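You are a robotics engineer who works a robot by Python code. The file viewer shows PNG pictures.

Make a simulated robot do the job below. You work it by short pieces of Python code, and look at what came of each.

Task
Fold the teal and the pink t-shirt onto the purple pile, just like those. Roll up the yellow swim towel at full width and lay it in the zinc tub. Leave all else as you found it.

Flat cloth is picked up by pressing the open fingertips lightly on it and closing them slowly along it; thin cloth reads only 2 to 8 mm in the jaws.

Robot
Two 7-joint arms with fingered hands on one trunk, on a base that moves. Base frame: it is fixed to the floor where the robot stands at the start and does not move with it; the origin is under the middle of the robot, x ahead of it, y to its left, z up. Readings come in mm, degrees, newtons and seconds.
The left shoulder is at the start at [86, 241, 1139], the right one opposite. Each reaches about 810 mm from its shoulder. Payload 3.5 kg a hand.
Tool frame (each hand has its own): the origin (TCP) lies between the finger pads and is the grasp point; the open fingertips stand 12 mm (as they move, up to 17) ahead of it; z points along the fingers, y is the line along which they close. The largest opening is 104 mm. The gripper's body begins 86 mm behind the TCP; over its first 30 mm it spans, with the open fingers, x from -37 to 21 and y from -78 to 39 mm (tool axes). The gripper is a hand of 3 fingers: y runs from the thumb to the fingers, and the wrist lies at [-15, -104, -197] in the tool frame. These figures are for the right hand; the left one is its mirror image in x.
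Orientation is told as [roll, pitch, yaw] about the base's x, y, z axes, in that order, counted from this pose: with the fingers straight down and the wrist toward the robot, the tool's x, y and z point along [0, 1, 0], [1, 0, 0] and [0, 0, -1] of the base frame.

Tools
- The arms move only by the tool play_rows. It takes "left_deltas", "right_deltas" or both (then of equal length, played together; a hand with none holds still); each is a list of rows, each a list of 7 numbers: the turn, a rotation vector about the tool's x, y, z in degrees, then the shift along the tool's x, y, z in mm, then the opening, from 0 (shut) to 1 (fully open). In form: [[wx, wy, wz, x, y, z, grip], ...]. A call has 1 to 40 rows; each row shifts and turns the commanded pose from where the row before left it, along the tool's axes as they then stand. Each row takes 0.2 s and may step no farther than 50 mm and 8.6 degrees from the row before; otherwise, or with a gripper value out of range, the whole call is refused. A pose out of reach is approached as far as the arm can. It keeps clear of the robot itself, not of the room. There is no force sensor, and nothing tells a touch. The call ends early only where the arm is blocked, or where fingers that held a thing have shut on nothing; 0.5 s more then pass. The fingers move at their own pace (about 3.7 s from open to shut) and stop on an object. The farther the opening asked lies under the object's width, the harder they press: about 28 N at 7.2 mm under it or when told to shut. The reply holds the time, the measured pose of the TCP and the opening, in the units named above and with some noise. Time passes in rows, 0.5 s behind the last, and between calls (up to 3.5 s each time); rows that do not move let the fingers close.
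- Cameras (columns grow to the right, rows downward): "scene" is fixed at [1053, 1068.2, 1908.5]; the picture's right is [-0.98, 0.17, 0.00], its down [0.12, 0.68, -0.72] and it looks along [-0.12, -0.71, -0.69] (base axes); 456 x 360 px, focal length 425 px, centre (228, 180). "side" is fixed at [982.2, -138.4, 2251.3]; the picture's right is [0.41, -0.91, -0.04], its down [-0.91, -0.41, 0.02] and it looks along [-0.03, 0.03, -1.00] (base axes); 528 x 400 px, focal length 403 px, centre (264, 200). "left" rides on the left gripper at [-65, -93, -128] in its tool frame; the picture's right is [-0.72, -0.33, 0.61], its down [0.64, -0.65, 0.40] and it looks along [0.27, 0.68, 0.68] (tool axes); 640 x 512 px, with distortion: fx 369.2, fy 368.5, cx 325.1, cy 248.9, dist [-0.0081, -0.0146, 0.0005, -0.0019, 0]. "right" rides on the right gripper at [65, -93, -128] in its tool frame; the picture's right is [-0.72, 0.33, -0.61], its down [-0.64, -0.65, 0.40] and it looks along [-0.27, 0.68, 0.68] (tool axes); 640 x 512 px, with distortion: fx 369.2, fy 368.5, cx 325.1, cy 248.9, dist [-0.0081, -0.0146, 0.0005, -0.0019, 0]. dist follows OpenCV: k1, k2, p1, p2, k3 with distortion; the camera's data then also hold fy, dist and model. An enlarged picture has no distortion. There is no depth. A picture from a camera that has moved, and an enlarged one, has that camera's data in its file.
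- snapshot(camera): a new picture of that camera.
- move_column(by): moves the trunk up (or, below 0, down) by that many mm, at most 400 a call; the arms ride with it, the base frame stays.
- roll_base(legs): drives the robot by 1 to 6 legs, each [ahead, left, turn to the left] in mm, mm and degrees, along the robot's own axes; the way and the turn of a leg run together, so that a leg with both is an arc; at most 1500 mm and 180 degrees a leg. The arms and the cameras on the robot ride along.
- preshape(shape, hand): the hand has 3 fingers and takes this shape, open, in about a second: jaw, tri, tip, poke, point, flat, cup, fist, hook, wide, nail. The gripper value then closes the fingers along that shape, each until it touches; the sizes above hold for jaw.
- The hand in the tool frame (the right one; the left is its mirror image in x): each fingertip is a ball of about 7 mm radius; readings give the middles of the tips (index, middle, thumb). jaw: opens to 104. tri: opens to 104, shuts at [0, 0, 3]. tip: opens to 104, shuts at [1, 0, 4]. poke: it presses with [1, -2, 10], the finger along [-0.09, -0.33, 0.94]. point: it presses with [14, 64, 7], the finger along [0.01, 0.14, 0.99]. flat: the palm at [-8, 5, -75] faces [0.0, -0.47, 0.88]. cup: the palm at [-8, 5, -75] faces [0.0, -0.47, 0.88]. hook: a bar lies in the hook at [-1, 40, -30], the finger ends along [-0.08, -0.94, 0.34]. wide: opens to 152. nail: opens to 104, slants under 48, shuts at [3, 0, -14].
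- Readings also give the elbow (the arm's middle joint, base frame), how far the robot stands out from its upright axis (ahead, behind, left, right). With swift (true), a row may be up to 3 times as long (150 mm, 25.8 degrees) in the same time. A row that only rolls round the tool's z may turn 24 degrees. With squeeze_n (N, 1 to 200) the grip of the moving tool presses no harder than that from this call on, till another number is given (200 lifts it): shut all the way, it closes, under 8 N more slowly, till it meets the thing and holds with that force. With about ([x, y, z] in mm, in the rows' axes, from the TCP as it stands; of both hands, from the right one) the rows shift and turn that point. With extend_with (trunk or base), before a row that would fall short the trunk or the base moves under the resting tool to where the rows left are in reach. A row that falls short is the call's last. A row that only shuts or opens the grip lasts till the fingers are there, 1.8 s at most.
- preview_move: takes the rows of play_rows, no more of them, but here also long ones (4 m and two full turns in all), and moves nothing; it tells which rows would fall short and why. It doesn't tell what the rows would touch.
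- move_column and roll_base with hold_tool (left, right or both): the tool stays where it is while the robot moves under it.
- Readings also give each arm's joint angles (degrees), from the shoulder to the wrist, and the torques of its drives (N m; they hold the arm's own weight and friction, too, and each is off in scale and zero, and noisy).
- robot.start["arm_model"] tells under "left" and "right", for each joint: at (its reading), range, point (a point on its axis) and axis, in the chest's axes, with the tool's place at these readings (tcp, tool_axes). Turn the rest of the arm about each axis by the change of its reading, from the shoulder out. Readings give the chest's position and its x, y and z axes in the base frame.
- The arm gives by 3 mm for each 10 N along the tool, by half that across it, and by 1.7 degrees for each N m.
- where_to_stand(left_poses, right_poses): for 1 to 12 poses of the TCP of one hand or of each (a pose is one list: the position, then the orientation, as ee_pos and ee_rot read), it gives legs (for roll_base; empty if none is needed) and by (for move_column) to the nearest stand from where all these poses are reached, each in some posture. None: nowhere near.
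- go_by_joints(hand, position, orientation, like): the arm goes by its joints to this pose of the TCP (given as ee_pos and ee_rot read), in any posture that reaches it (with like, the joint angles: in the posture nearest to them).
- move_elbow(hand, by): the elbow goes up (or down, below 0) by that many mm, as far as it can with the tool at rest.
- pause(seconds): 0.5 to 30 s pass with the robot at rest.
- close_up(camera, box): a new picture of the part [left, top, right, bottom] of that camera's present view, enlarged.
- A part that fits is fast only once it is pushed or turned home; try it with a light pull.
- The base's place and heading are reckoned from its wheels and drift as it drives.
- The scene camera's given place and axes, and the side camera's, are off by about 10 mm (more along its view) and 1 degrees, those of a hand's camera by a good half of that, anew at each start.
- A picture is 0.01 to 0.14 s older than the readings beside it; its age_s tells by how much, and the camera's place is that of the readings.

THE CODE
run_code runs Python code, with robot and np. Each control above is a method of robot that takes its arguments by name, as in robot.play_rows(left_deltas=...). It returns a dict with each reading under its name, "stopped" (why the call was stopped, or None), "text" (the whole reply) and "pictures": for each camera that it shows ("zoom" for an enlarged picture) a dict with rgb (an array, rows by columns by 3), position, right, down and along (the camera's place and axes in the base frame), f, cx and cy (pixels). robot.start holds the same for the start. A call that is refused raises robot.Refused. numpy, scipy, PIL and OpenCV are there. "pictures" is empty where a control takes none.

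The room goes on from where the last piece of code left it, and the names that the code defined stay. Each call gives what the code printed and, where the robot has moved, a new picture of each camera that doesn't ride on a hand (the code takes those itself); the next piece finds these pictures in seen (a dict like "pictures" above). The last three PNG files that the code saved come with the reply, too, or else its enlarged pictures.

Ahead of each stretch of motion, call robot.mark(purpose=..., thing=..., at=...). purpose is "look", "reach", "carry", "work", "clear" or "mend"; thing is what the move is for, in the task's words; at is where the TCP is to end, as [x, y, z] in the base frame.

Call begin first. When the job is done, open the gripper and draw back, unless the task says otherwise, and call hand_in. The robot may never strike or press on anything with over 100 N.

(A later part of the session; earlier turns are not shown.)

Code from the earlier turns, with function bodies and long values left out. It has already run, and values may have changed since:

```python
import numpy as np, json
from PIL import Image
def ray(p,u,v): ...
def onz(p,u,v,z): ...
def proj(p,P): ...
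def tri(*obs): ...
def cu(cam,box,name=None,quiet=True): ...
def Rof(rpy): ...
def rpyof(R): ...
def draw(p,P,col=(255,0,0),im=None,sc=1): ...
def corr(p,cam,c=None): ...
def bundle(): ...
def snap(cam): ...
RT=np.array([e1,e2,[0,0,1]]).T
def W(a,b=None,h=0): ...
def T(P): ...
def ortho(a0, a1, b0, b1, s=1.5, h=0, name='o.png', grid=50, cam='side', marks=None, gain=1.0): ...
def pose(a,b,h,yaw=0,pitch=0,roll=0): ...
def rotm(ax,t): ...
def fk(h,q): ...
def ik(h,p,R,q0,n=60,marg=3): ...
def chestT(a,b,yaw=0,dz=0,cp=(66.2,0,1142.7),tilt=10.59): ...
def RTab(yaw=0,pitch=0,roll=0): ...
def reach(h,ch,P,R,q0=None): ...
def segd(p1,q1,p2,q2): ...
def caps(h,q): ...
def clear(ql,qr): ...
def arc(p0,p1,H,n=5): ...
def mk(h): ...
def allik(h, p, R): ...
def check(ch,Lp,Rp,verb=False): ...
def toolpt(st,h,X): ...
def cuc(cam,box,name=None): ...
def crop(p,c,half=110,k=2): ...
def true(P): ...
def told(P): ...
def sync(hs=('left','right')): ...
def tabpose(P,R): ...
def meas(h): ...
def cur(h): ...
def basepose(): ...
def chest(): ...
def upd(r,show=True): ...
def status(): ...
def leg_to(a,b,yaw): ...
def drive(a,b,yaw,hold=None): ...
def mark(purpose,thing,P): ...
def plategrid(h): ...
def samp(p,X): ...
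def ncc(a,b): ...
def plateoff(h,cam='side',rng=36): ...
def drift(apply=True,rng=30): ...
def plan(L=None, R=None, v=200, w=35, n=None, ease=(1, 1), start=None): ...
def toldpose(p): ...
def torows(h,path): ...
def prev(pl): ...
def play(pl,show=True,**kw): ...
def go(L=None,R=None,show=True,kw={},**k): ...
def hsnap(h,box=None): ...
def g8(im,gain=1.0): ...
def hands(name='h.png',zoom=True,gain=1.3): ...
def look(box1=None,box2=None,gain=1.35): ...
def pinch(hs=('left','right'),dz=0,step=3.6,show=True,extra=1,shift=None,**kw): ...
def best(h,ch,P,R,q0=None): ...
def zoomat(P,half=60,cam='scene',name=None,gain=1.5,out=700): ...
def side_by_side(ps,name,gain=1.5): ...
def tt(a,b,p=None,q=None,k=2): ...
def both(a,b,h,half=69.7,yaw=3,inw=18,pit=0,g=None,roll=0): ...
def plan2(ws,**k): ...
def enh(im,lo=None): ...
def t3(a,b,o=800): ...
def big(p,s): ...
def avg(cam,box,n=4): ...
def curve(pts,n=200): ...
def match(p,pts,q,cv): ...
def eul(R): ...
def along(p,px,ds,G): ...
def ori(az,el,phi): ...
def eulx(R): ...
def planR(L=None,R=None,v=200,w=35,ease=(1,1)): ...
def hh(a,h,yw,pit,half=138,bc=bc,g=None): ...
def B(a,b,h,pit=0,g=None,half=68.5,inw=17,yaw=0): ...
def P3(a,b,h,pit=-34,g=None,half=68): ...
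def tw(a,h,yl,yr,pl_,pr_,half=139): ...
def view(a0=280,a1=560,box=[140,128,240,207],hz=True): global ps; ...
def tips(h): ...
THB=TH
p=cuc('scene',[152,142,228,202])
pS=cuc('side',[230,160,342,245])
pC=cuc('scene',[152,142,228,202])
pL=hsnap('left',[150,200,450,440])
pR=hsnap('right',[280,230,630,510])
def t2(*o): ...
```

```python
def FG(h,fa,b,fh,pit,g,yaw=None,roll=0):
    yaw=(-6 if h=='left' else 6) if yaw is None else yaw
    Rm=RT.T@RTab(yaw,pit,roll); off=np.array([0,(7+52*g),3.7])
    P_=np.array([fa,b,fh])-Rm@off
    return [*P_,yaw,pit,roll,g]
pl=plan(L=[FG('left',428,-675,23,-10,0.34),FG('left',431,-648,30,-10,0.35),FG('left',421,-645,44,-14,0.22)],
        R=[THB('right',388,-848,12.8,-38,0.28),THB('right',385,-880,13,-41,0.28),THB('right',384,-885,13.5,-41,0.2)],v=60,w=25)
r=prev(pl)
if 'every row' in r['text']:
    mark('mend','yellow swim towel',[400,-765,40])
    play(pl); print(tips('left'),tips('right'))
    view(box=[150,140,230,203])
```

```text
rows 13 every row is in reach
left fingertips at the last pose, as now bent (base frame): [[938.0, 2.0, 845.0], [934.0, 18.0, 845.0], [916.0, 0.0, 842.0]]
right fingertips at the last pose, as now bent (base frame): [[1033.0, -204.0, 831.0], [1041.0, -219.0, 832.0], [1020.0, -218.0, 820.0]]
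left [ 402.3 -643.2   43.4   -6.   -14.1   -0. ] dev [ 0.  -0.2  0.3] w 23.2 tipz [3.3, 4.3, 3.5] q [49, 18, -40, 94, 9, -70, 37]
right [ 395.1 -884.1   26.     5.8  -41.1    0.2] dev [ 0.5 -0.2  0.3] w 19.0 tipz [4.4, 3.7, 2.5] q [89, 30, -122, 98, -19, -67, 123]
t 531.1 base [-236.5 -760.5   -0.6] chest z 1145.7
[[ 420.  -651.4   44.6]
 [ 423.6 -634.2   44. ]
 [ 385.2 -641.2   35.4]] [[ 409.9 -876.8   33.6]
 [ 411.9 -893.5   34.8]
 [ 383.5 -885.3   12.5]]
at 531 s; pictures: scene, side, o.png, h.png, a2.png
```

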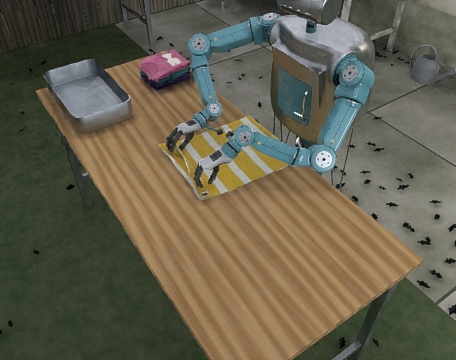

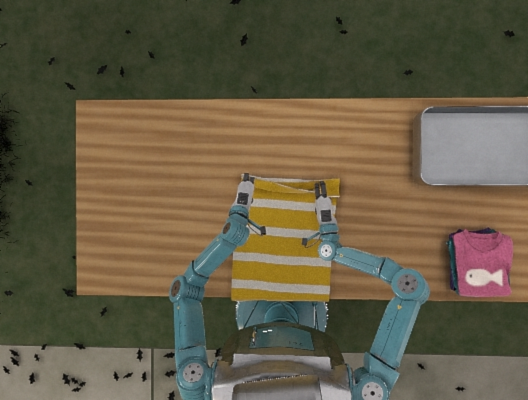

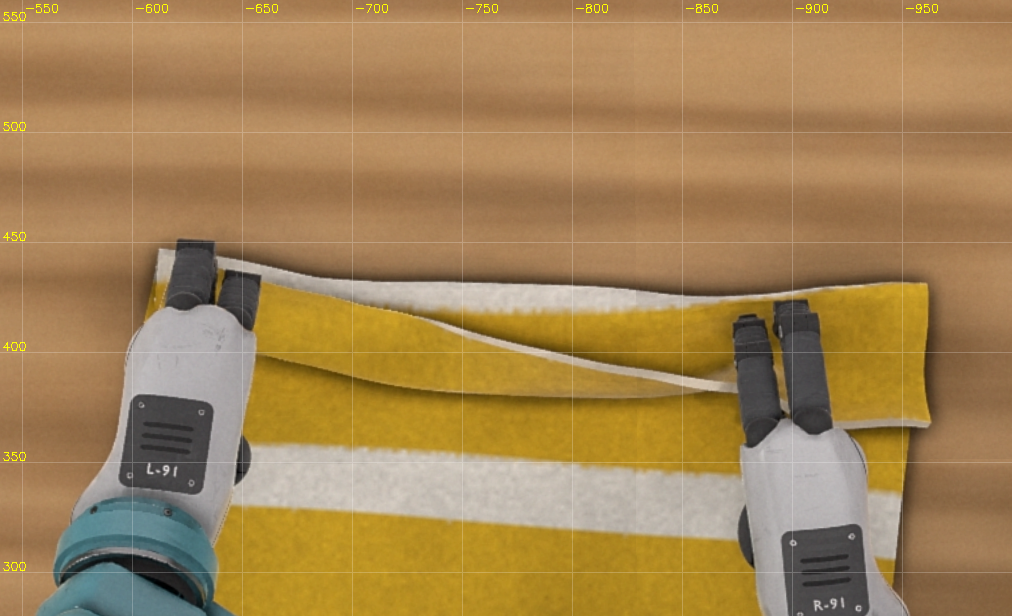

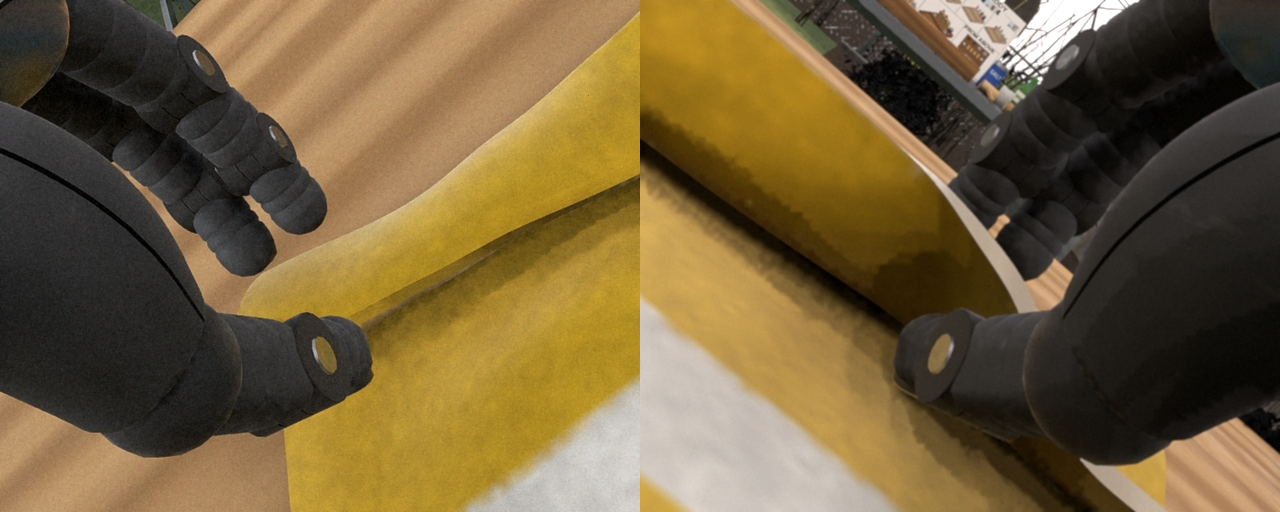

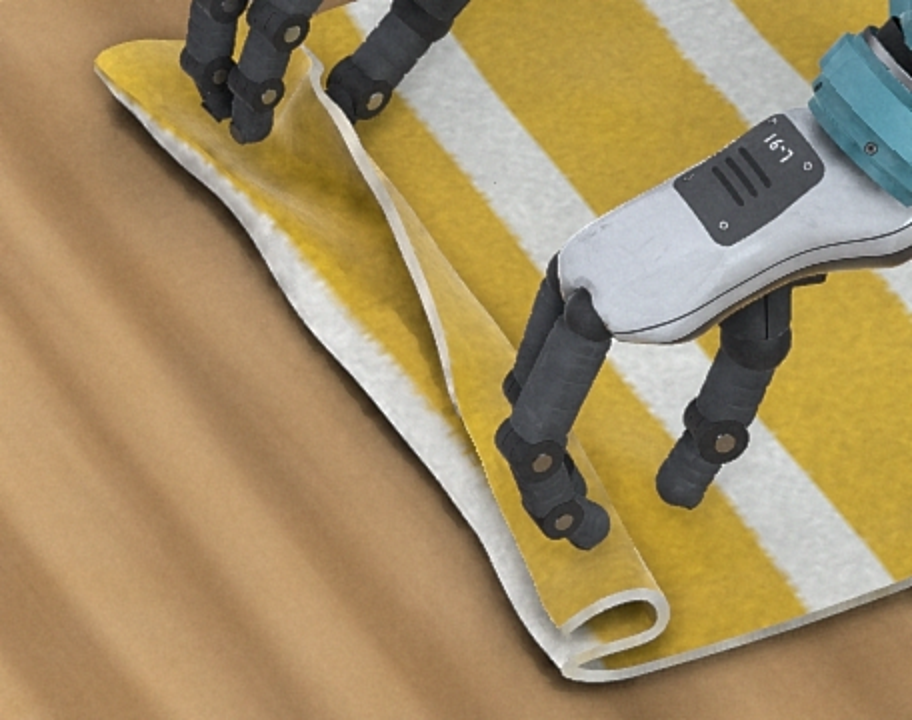

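```python
pS=cuc('side',[226,160,346,251]); pC=cuc('scene',[156,150,232,210])
Image.fromarray(g8(pS['rgb'],1.3)).resize((1056,800),Image.BICUBIC).save('a1.png')
Image.fromarray(g8(pC['rgb'],1.3)).resize((912,720),Image.BICUBIC).save('a2.png')
ps=hands('h.png',zoom=False)
```

```text
at 531 s; pictures: a1.png, a2.png, h.png
```

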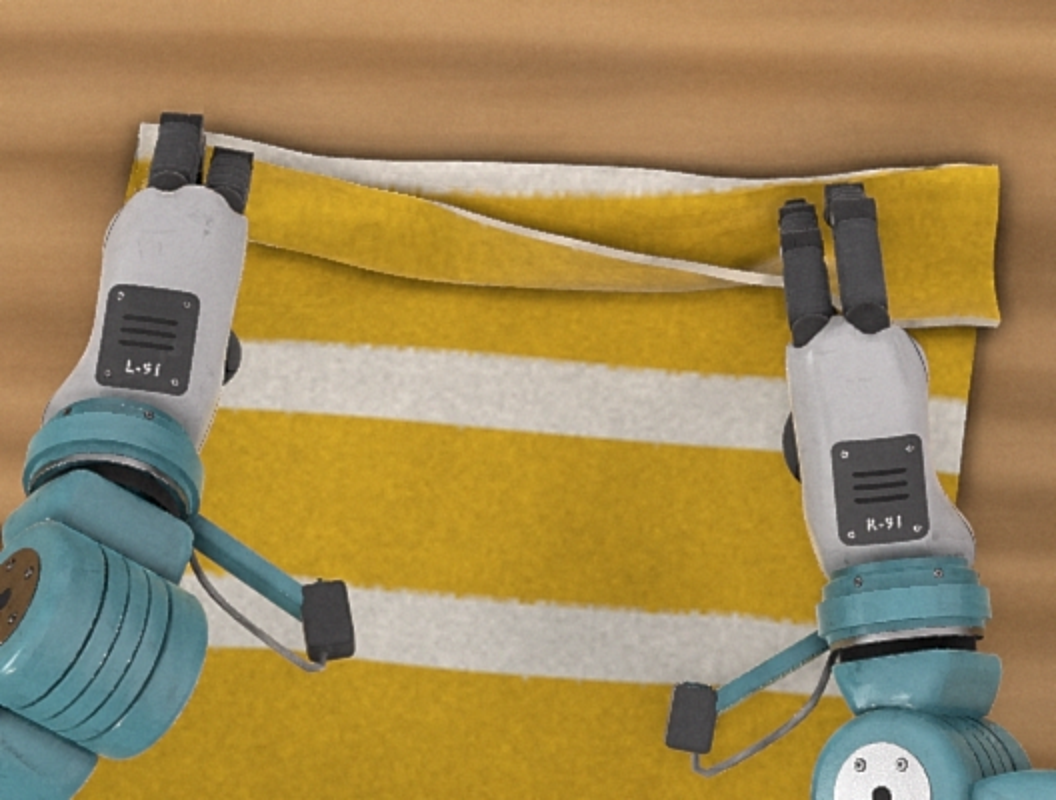

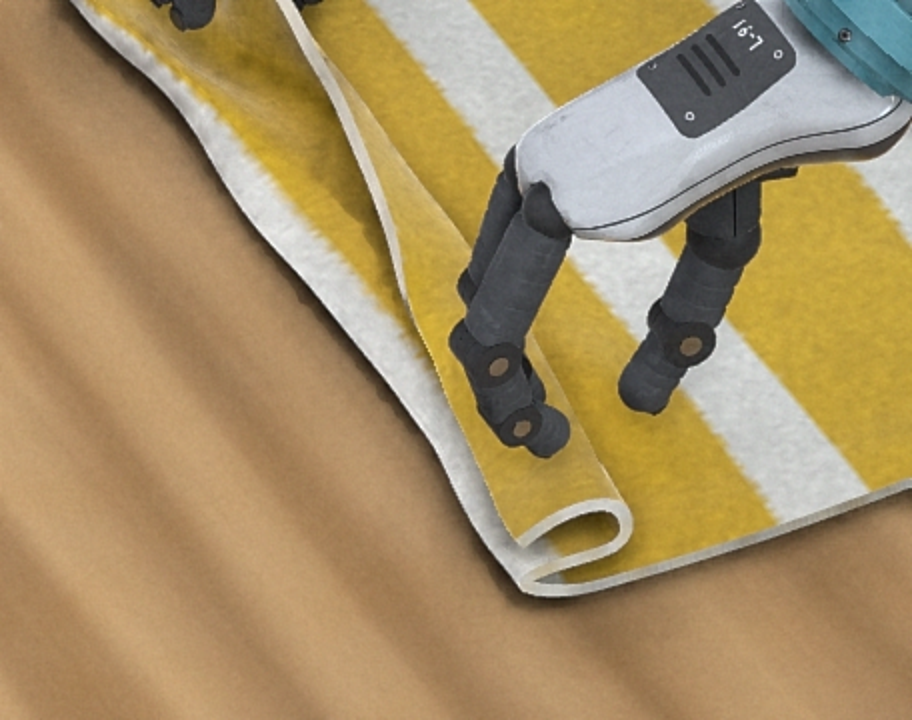

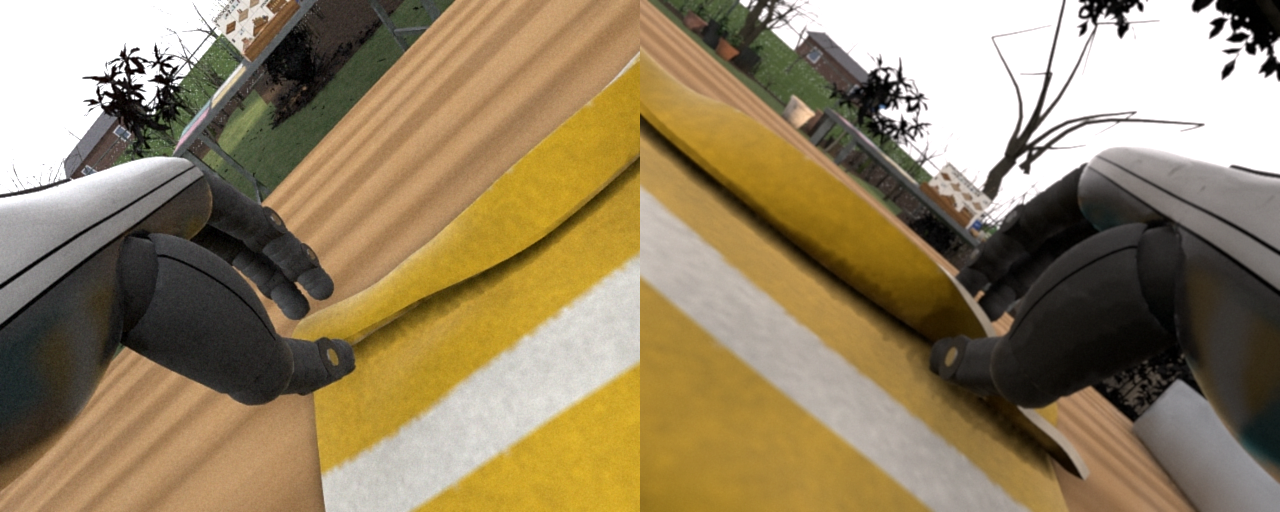

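```python
t2((pS,135/2,163/2),(pC,522/2,543/2)); t2((pS,140/2,123/2),(pC,522/2,588/2))
pl=plan(L=[THB('left',376,-650,24,-10,0.56),THB('left',374,-653,11.5,-4,0.62)],
        R=[THB('right',384,-885,13.5,-41,0.05),THB('right',385,-885,14,-41,0.0)],v=60,w=25)
r=prev(pl)
if 'every row' in r['text']:
    play(pl,squeeze_n=11); print(tips('left'),tips('right'))
    view(box=[150,140,230,203])
```

```text
[ 436.4 -615.7   25.1] [7.5, 7.5]
[ 446.9 -613.3   13.2] [0.4, 0.4]
rows 10 every row is in reach
left fingertips at the last pose, as now bent (base frame): [[960.0, -4.0, 816.0], [954.0, 12.0, 816.0], [923.0, -11.0, 814.0]]
right fingertips at the last pose, as now bent (base frame): [[1030.0, -206.0, 829.0], [1040.0, -220.0, 829.0], [1011.0, -225.0, 806.0]]
left [ 412.9 -656.8   16.9   -6.1   -4.1    0.2] dev [0.3 0.2 0.5] w 63.4 tipz [4.1, 4.3, 3.7] q [55, 12, -41, 80, 15, -73, 33]
right [ 388.1 -884.1   20.5    5.8  -41.1    0.2] dev [0.8 0.6 1.6] w 4.2 tipz [4.7, 3.8, 3.2] q [89, 30, -123, 99, -20, -68, 124]
t 533.6 base [-236.5 -760.5   -0.6] chest z 1146.1
[[ 451.1 -667.9   15.6]
 [ 452.4 -650.4   15.4]
 [ 374.3 -651.1   10.4]] [[ 398.8 -877.    24.2]
 [ 394.5 -894.2   20. ]
 [ 380.9 -884.6    9.9]]
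at 534 s; pictures: scene, side, o.png, h.png, a2.png
```

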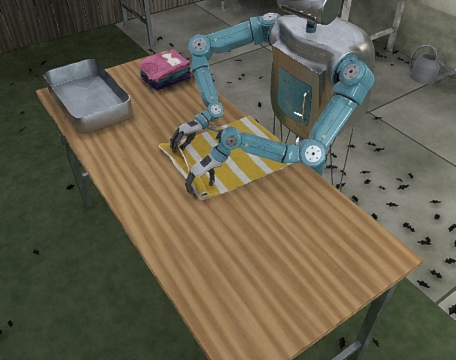

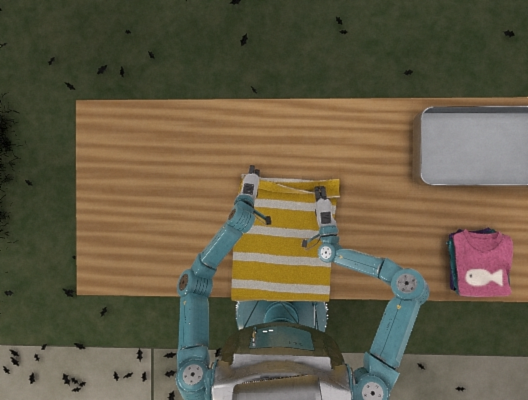

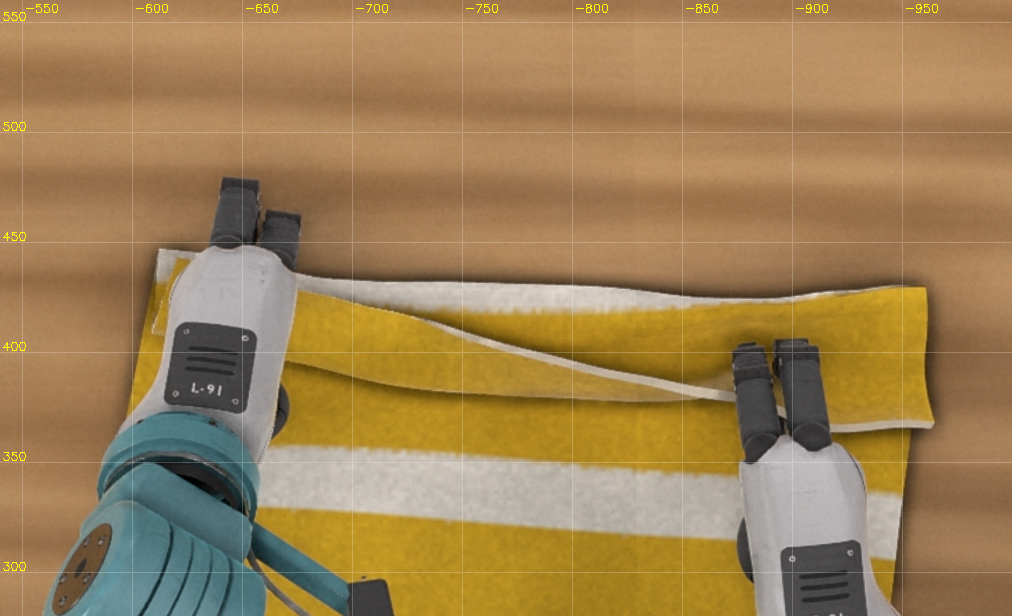

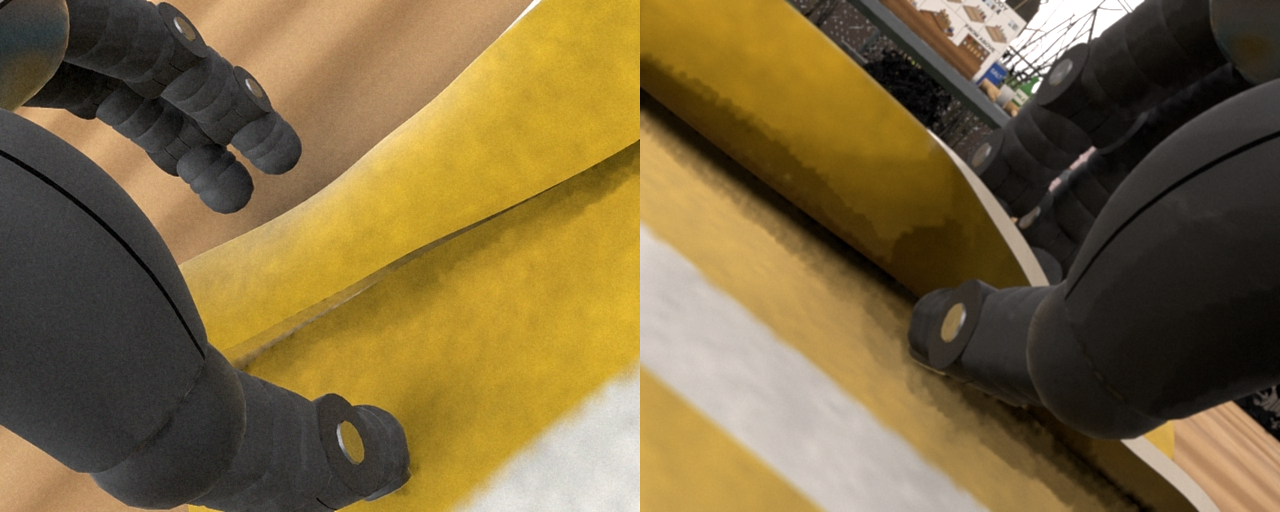

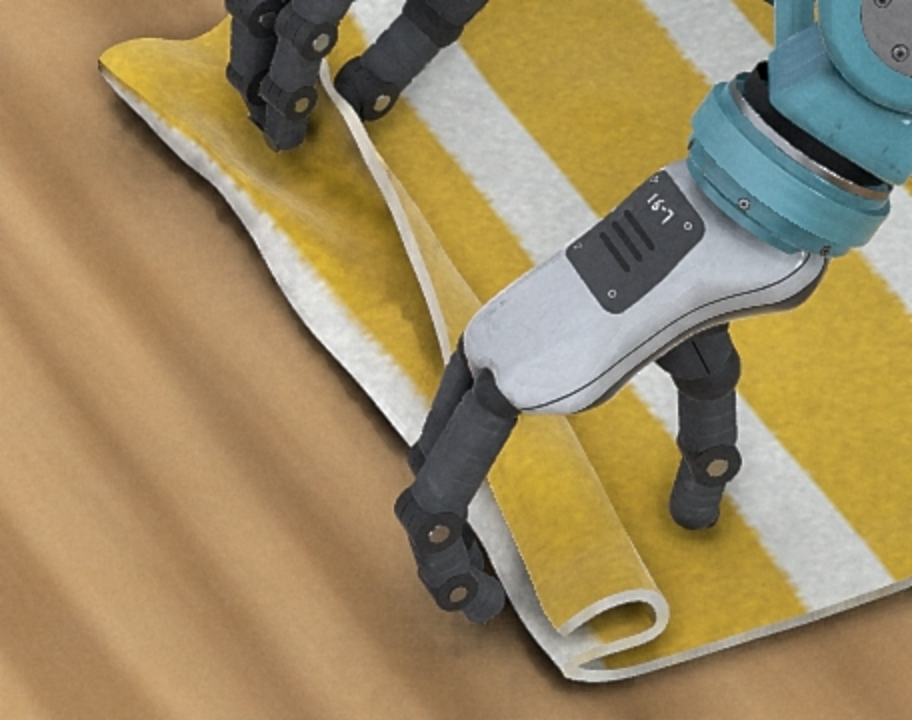

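```python
pl=plan(L=[THB('left',374,-652,11.2,-8.5,0.51),THB('left',374,-652,11.2,-15.5,0.335),THB('left',374,-652,11.4,-26,0.2)],v=50,w=25)
r=prev(pl)
if 'every row' in r['text']:
    play(pl,squeeze_n=11); print(tips('left'),tips('right'))
    view(box=[150,140,230,203])
```

```text
rows 10 every row is in reach
left fingertips at the last pose, as now bent (base frame): [[953.0, -6.0, 836.0], [947.0, 10.0, 836.0], [883.0, -24.0, 802.0]]
left [ 387.1 -653.5   21.8   -6.1  -25.9   -0.2] dev [-0.3 -0.1  1.4] w 13.9 tipz [3.6, 2.9, 1.7] q [39, 20, -42, 100, -7, -58, 46]
right [ 387.9 -884.4   19.9    5.8  -41.1    0.1] dev [0.6 0.4 1. ] w 2.4 tipz [2.9, 5.0, 1.7] q [89, 30, -123, 99, -20, -68, 124]
t 537.0 base [-236.5 -760.5   -0.6] chest z 1145.8
[[ 397.1 -660.7   23. ]
 [ 400.2 -644.    24.4]
 [ 375.7 -651.9   14.3]] [[ 394.7 -879.1   22.4]
 [ 395.7 -894.4   19.1]
 [ 382.3 -884.5   12.8]]
at 537 s; pictures: scene, side, o.png, h.png, a2.png
```

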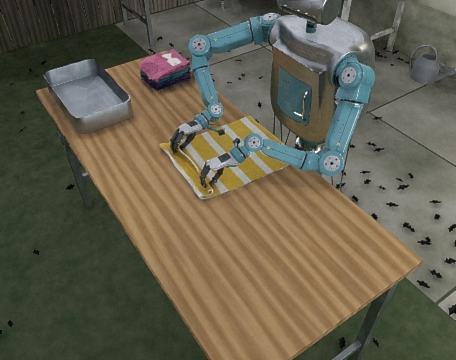

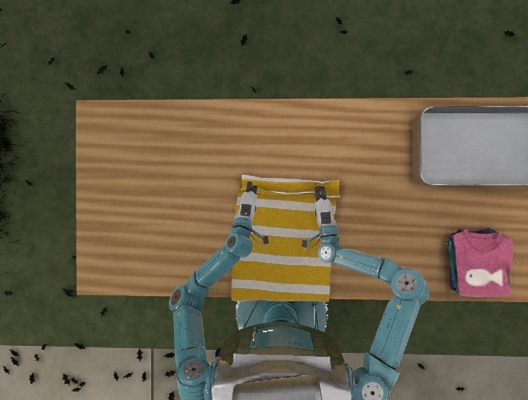

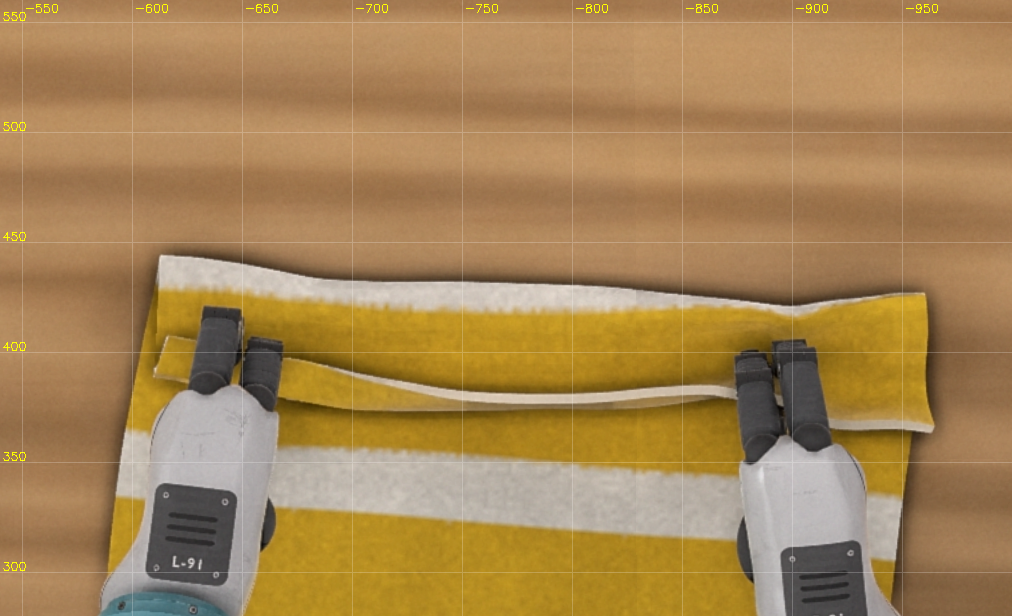

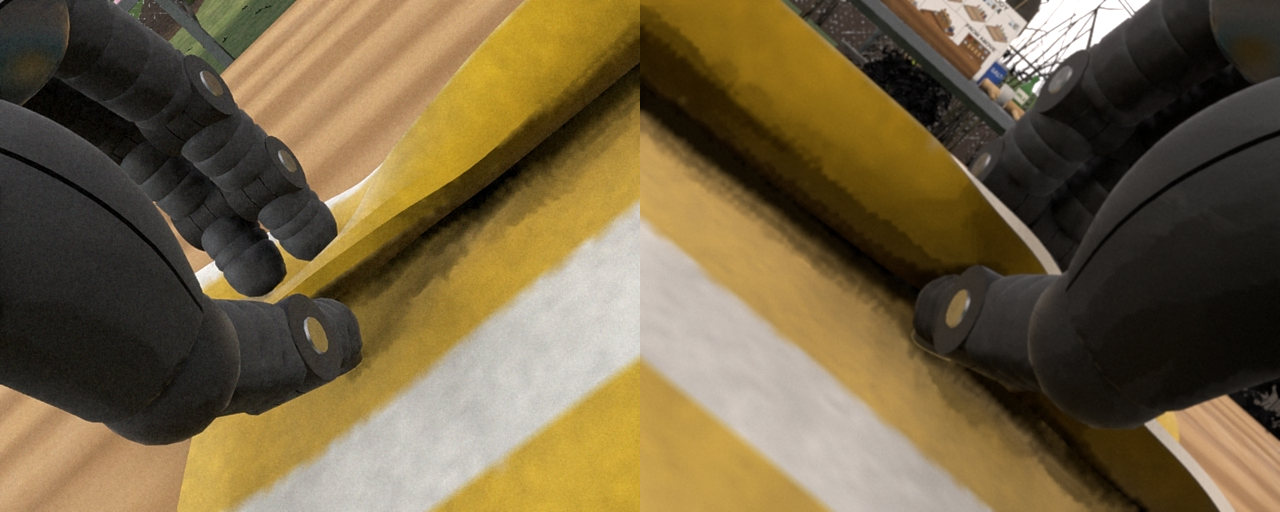

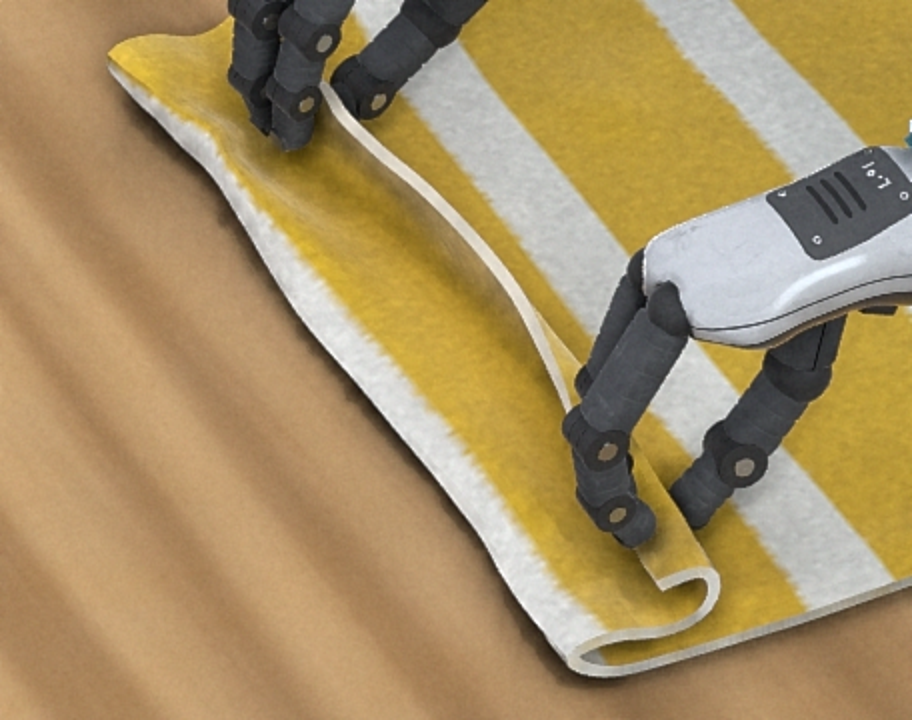

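```python
pl=plan(L=[THB('left',374,-652,11.6,-33,0.27),THB('left',374,-652,11.4,-22,0.36)],v=50,w=25)
r=prev(pl)
if 'every row' in r['text']:
    play(pl,squeeze_n=11); print(tips('left'),tips('right'))
    view(box=[150,140,230,203])
```

```text
rows 6 every row is in reach
left fingertips at the last pose, as now bent (base frame): [[937.0, -11.0, 825.0], [932.0, 5.0, 826.0], [912.0, -14.0, 816.0]]
left [ 396.3 -654.8   24.1   -6.   -22.2   -0.2] dev [ 0.2 -0.5  1.4] w 36.5 tipz [4.2, 4.4, 3.6] q [42, 19, -42, 97, -2, -61, 43]
right [ 387.9 -884.4   19.8    5.8  -41.1    0.1] dev [0.6 0.4 0.9] w 2.4 tipz [2.9, 5.0, 1.7] q [89, 30, -123, 99, -20, -68, 124]
t 539.0 base [-236.5 -760.5   -0.6] chest z 1145.8
[[ 420.8 -663.2   29.9]
 [ 422.8 -646.5   29.7]
 [ 373.7 -652.6   10.9]] [[ 394.7 -879.1   22.3]
 [ 395.7 -894.4   19. ]
 [ 382.3 -884.5   12.7]]
at 539 s; pictures: scene, side, o.png, h.png, a2.png
```

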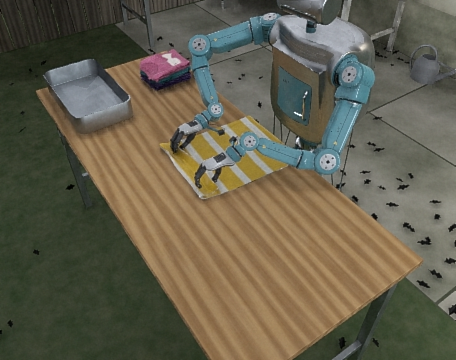

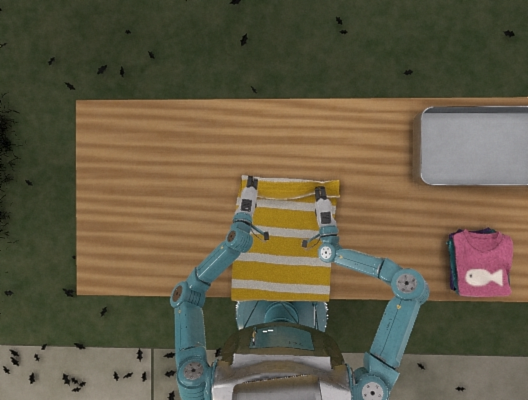

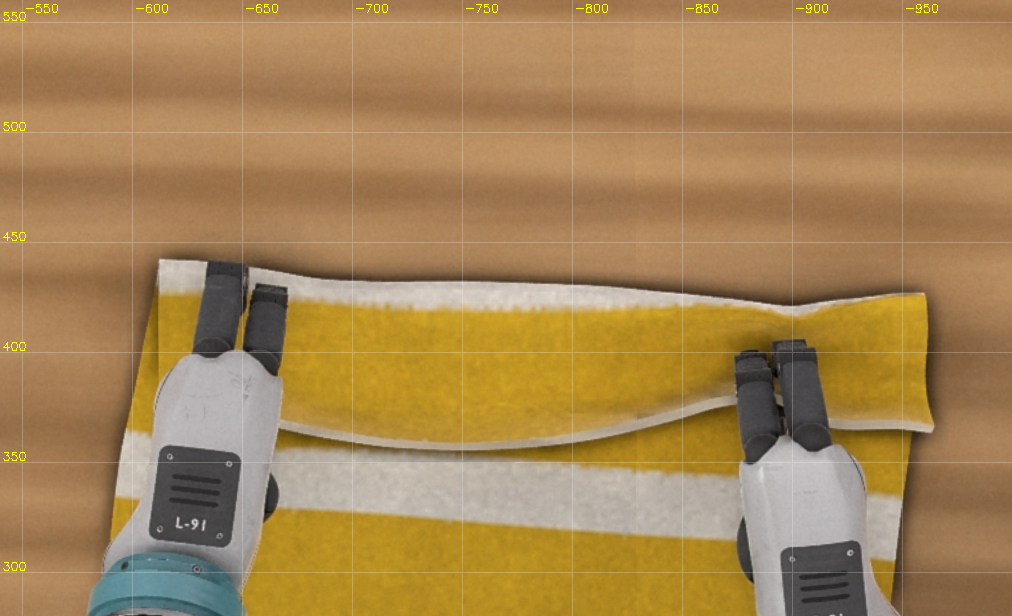

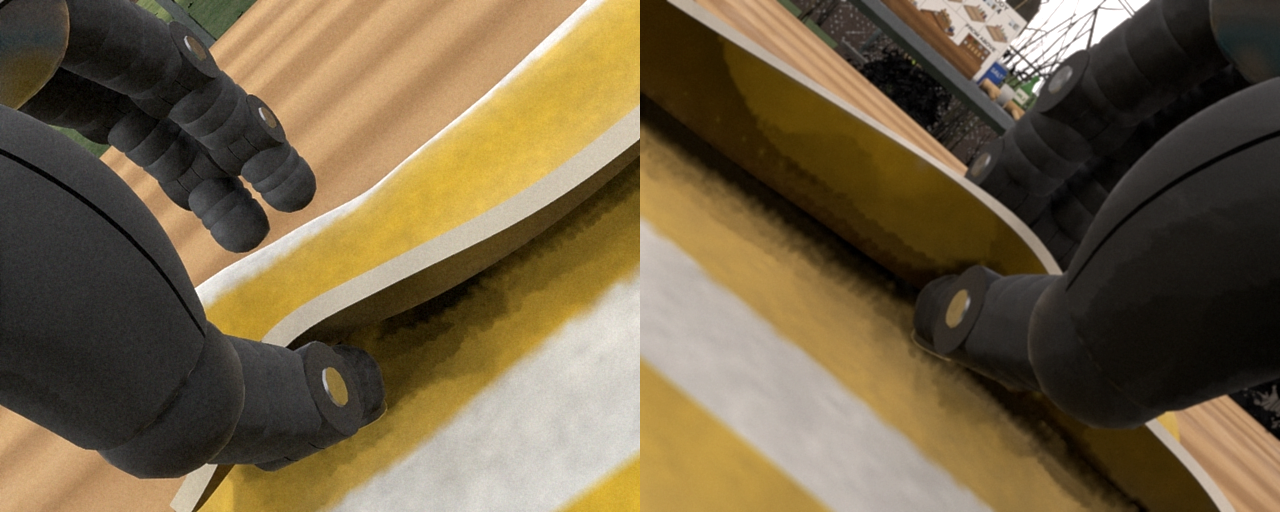

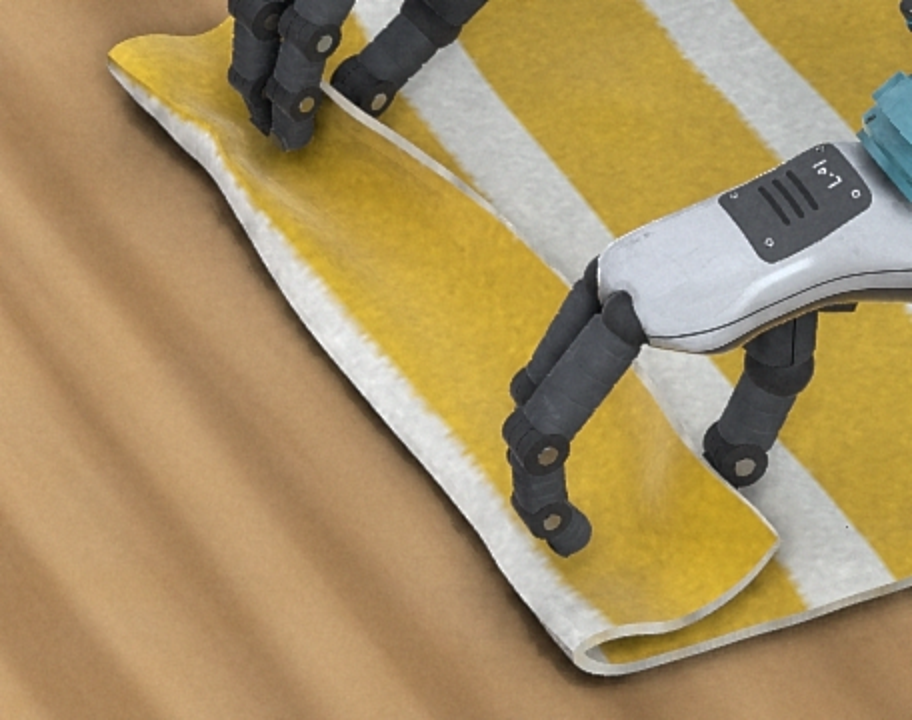

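```python
pl=plan(L=[THB('left',376,-652,12.0,-34,0.16),THB('left',378,-652,13.5,-38,0.0),THB('left',378,-652,13.5,-38,0.0)],v=50,w=25)
r=prev(pl)
if 'every row' in r['text']:
    play(pl,squeeze_n=11); print(tips('left'),tips('right'))
    view(a0=-40,a1=500,box=[150,140,230,203])
```

```text
rows 9 every row is in reach
left fingertips at the last pose, as now bent (base frame): [[933.0, -12.0, 833.0], [927.0, 4.0, 833.0], [892.0, -21.0, 802.0]]
left [ 380.5 -652.3   20.1   -6.   -37.9   -0.3] dev [-0.1 -0.1  1.8] w 0.0 tipz [5.3, 5.5, 3.9] q [30, 20, -41, 101, -26, -46, 56]
right [ 387.9 -884.5   19.9    5.8  -41.1    0.1] dev [0.6 0.3 1. ] w 2.4 tipz [2.9, 5.0, 1.7] q [89, 30, -123, 99, -20, -68, 124]
t 541.8 base [-236.5 -760.5   -0.6] chest z 1146.3
[[ 388.  -660.1   19.9]
 [ 388.8 -642.5   18.7]
 [ 374.5 -651.6   10.4]] [[ 394.6 -879.2   22.4]
 [ 395.6 -894.5   19.1]
 [ 382.3 -884.6   12.8]]
at 542 s; pictures: scene, side, o.png, h.png, a2.png
```

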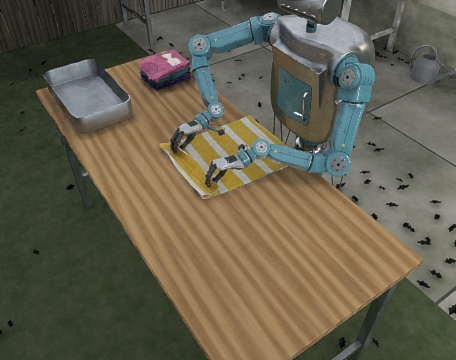

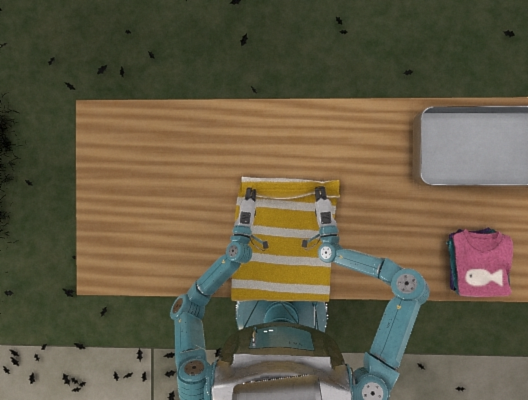

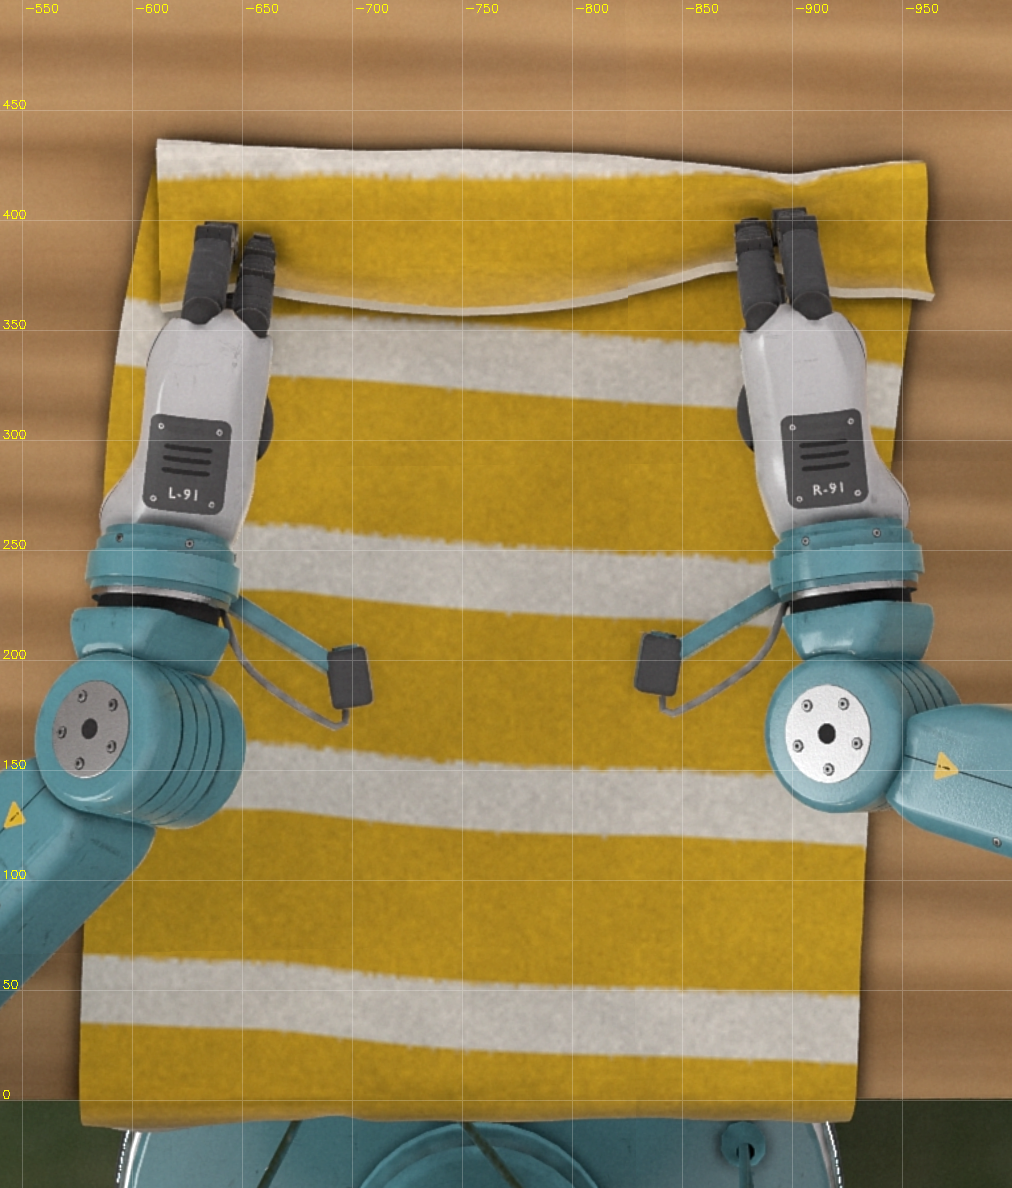

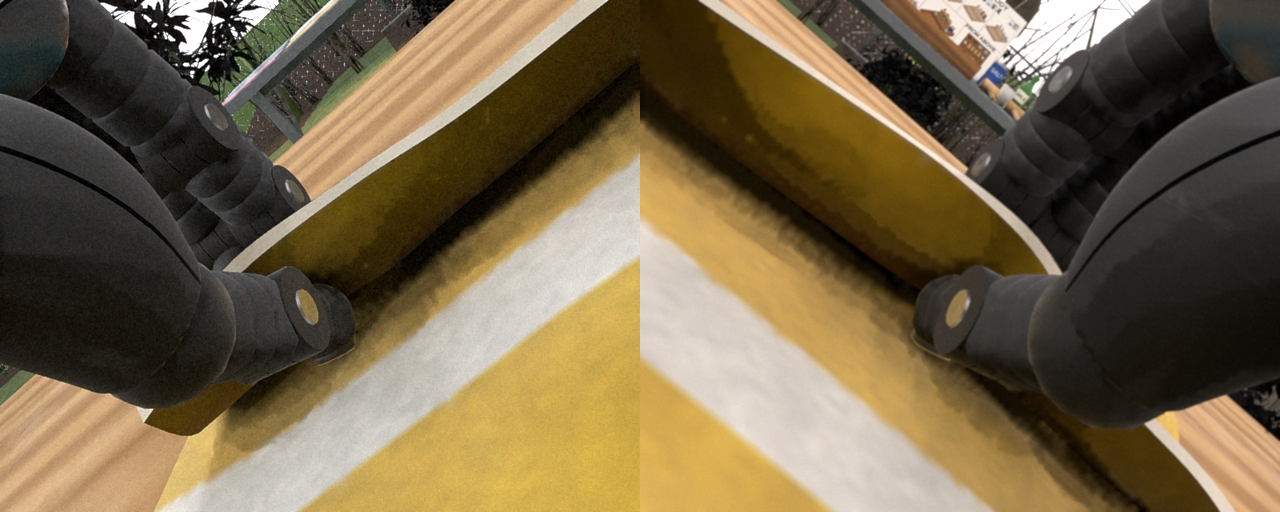

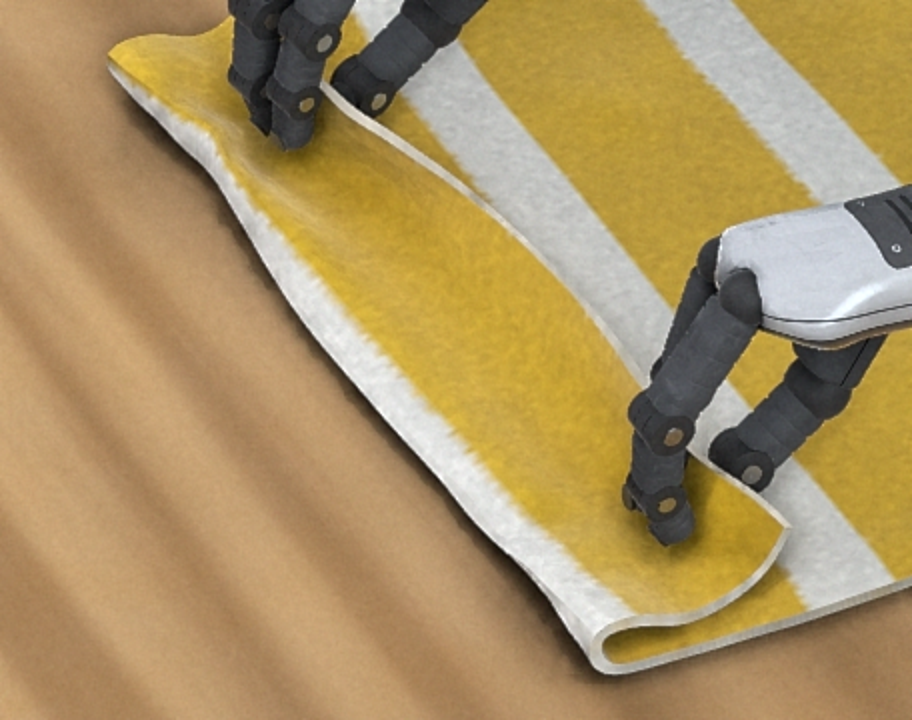

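```python
pl=plan(L=[[400,-648,29,-6,-36,0,0],[460,-632,30,-5,-33,0,0],[484,-622,29,-5,-32,0,0]],
        R=[[408,-880,29,6,-38,0,0],[462,-865,30,5,-33,0,0],[490,-855,29,5,-32,0,0]],v=70,w=25)
r=prev(pl)
if 'every row' in r['text']:
    mark('work','yellow swim towel',[450,-740,22])
    play(pl,squeeze_n=11); print(tips('left'),tips('right'))
    view(a0=-40,a1=560,box=[140,138,230,209])
```

```text
rows 11 every row is in reach
left fingertips at the last pose, as now bent (base frame): [[997.0, 57.0, 829.0], [990.0, 70.0, 830.0], [982.0, 57.0, 822.0]]
right fingertips at the last pose, as now bent (base frame): [[1103.0, -138.0, 832.0], [1110.0, -152.0, 829.0], [1093.0, -150.0, 824.0]]
left [ 484.4 -621.8   30.    -5.   -32.    -0. ] dev [0.4 0.2 1. ] w 0.0 tipz [6.0, 4.4, 3.9] q [50, 17, -42, 76, -8, -40, 48]
right [ 490.3 -854.9   29.8    5.   -32.3   -0.1] dev [0.3 0.1 0.8] w 2.4 tipz [2.9, 4.4, 1.7] q [93, 16, -120, 70, 2, -45, 115]
t 544.9 base [-236.5 -760.5   -0.6] chest z 1146.2
[[ 491.8 -628.7   27.9]
 [ 491.3 -610.9   28.5]
 [ 477.4 -621.1   21. ]] [[ 497.4 -849.8   31.1]
 [ 497.3 -865.9   28.4]
 [ 483.6 -855.1   23.6]]
at 546 s; pictures: scene, side, o.png, h.png, a2.png
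```

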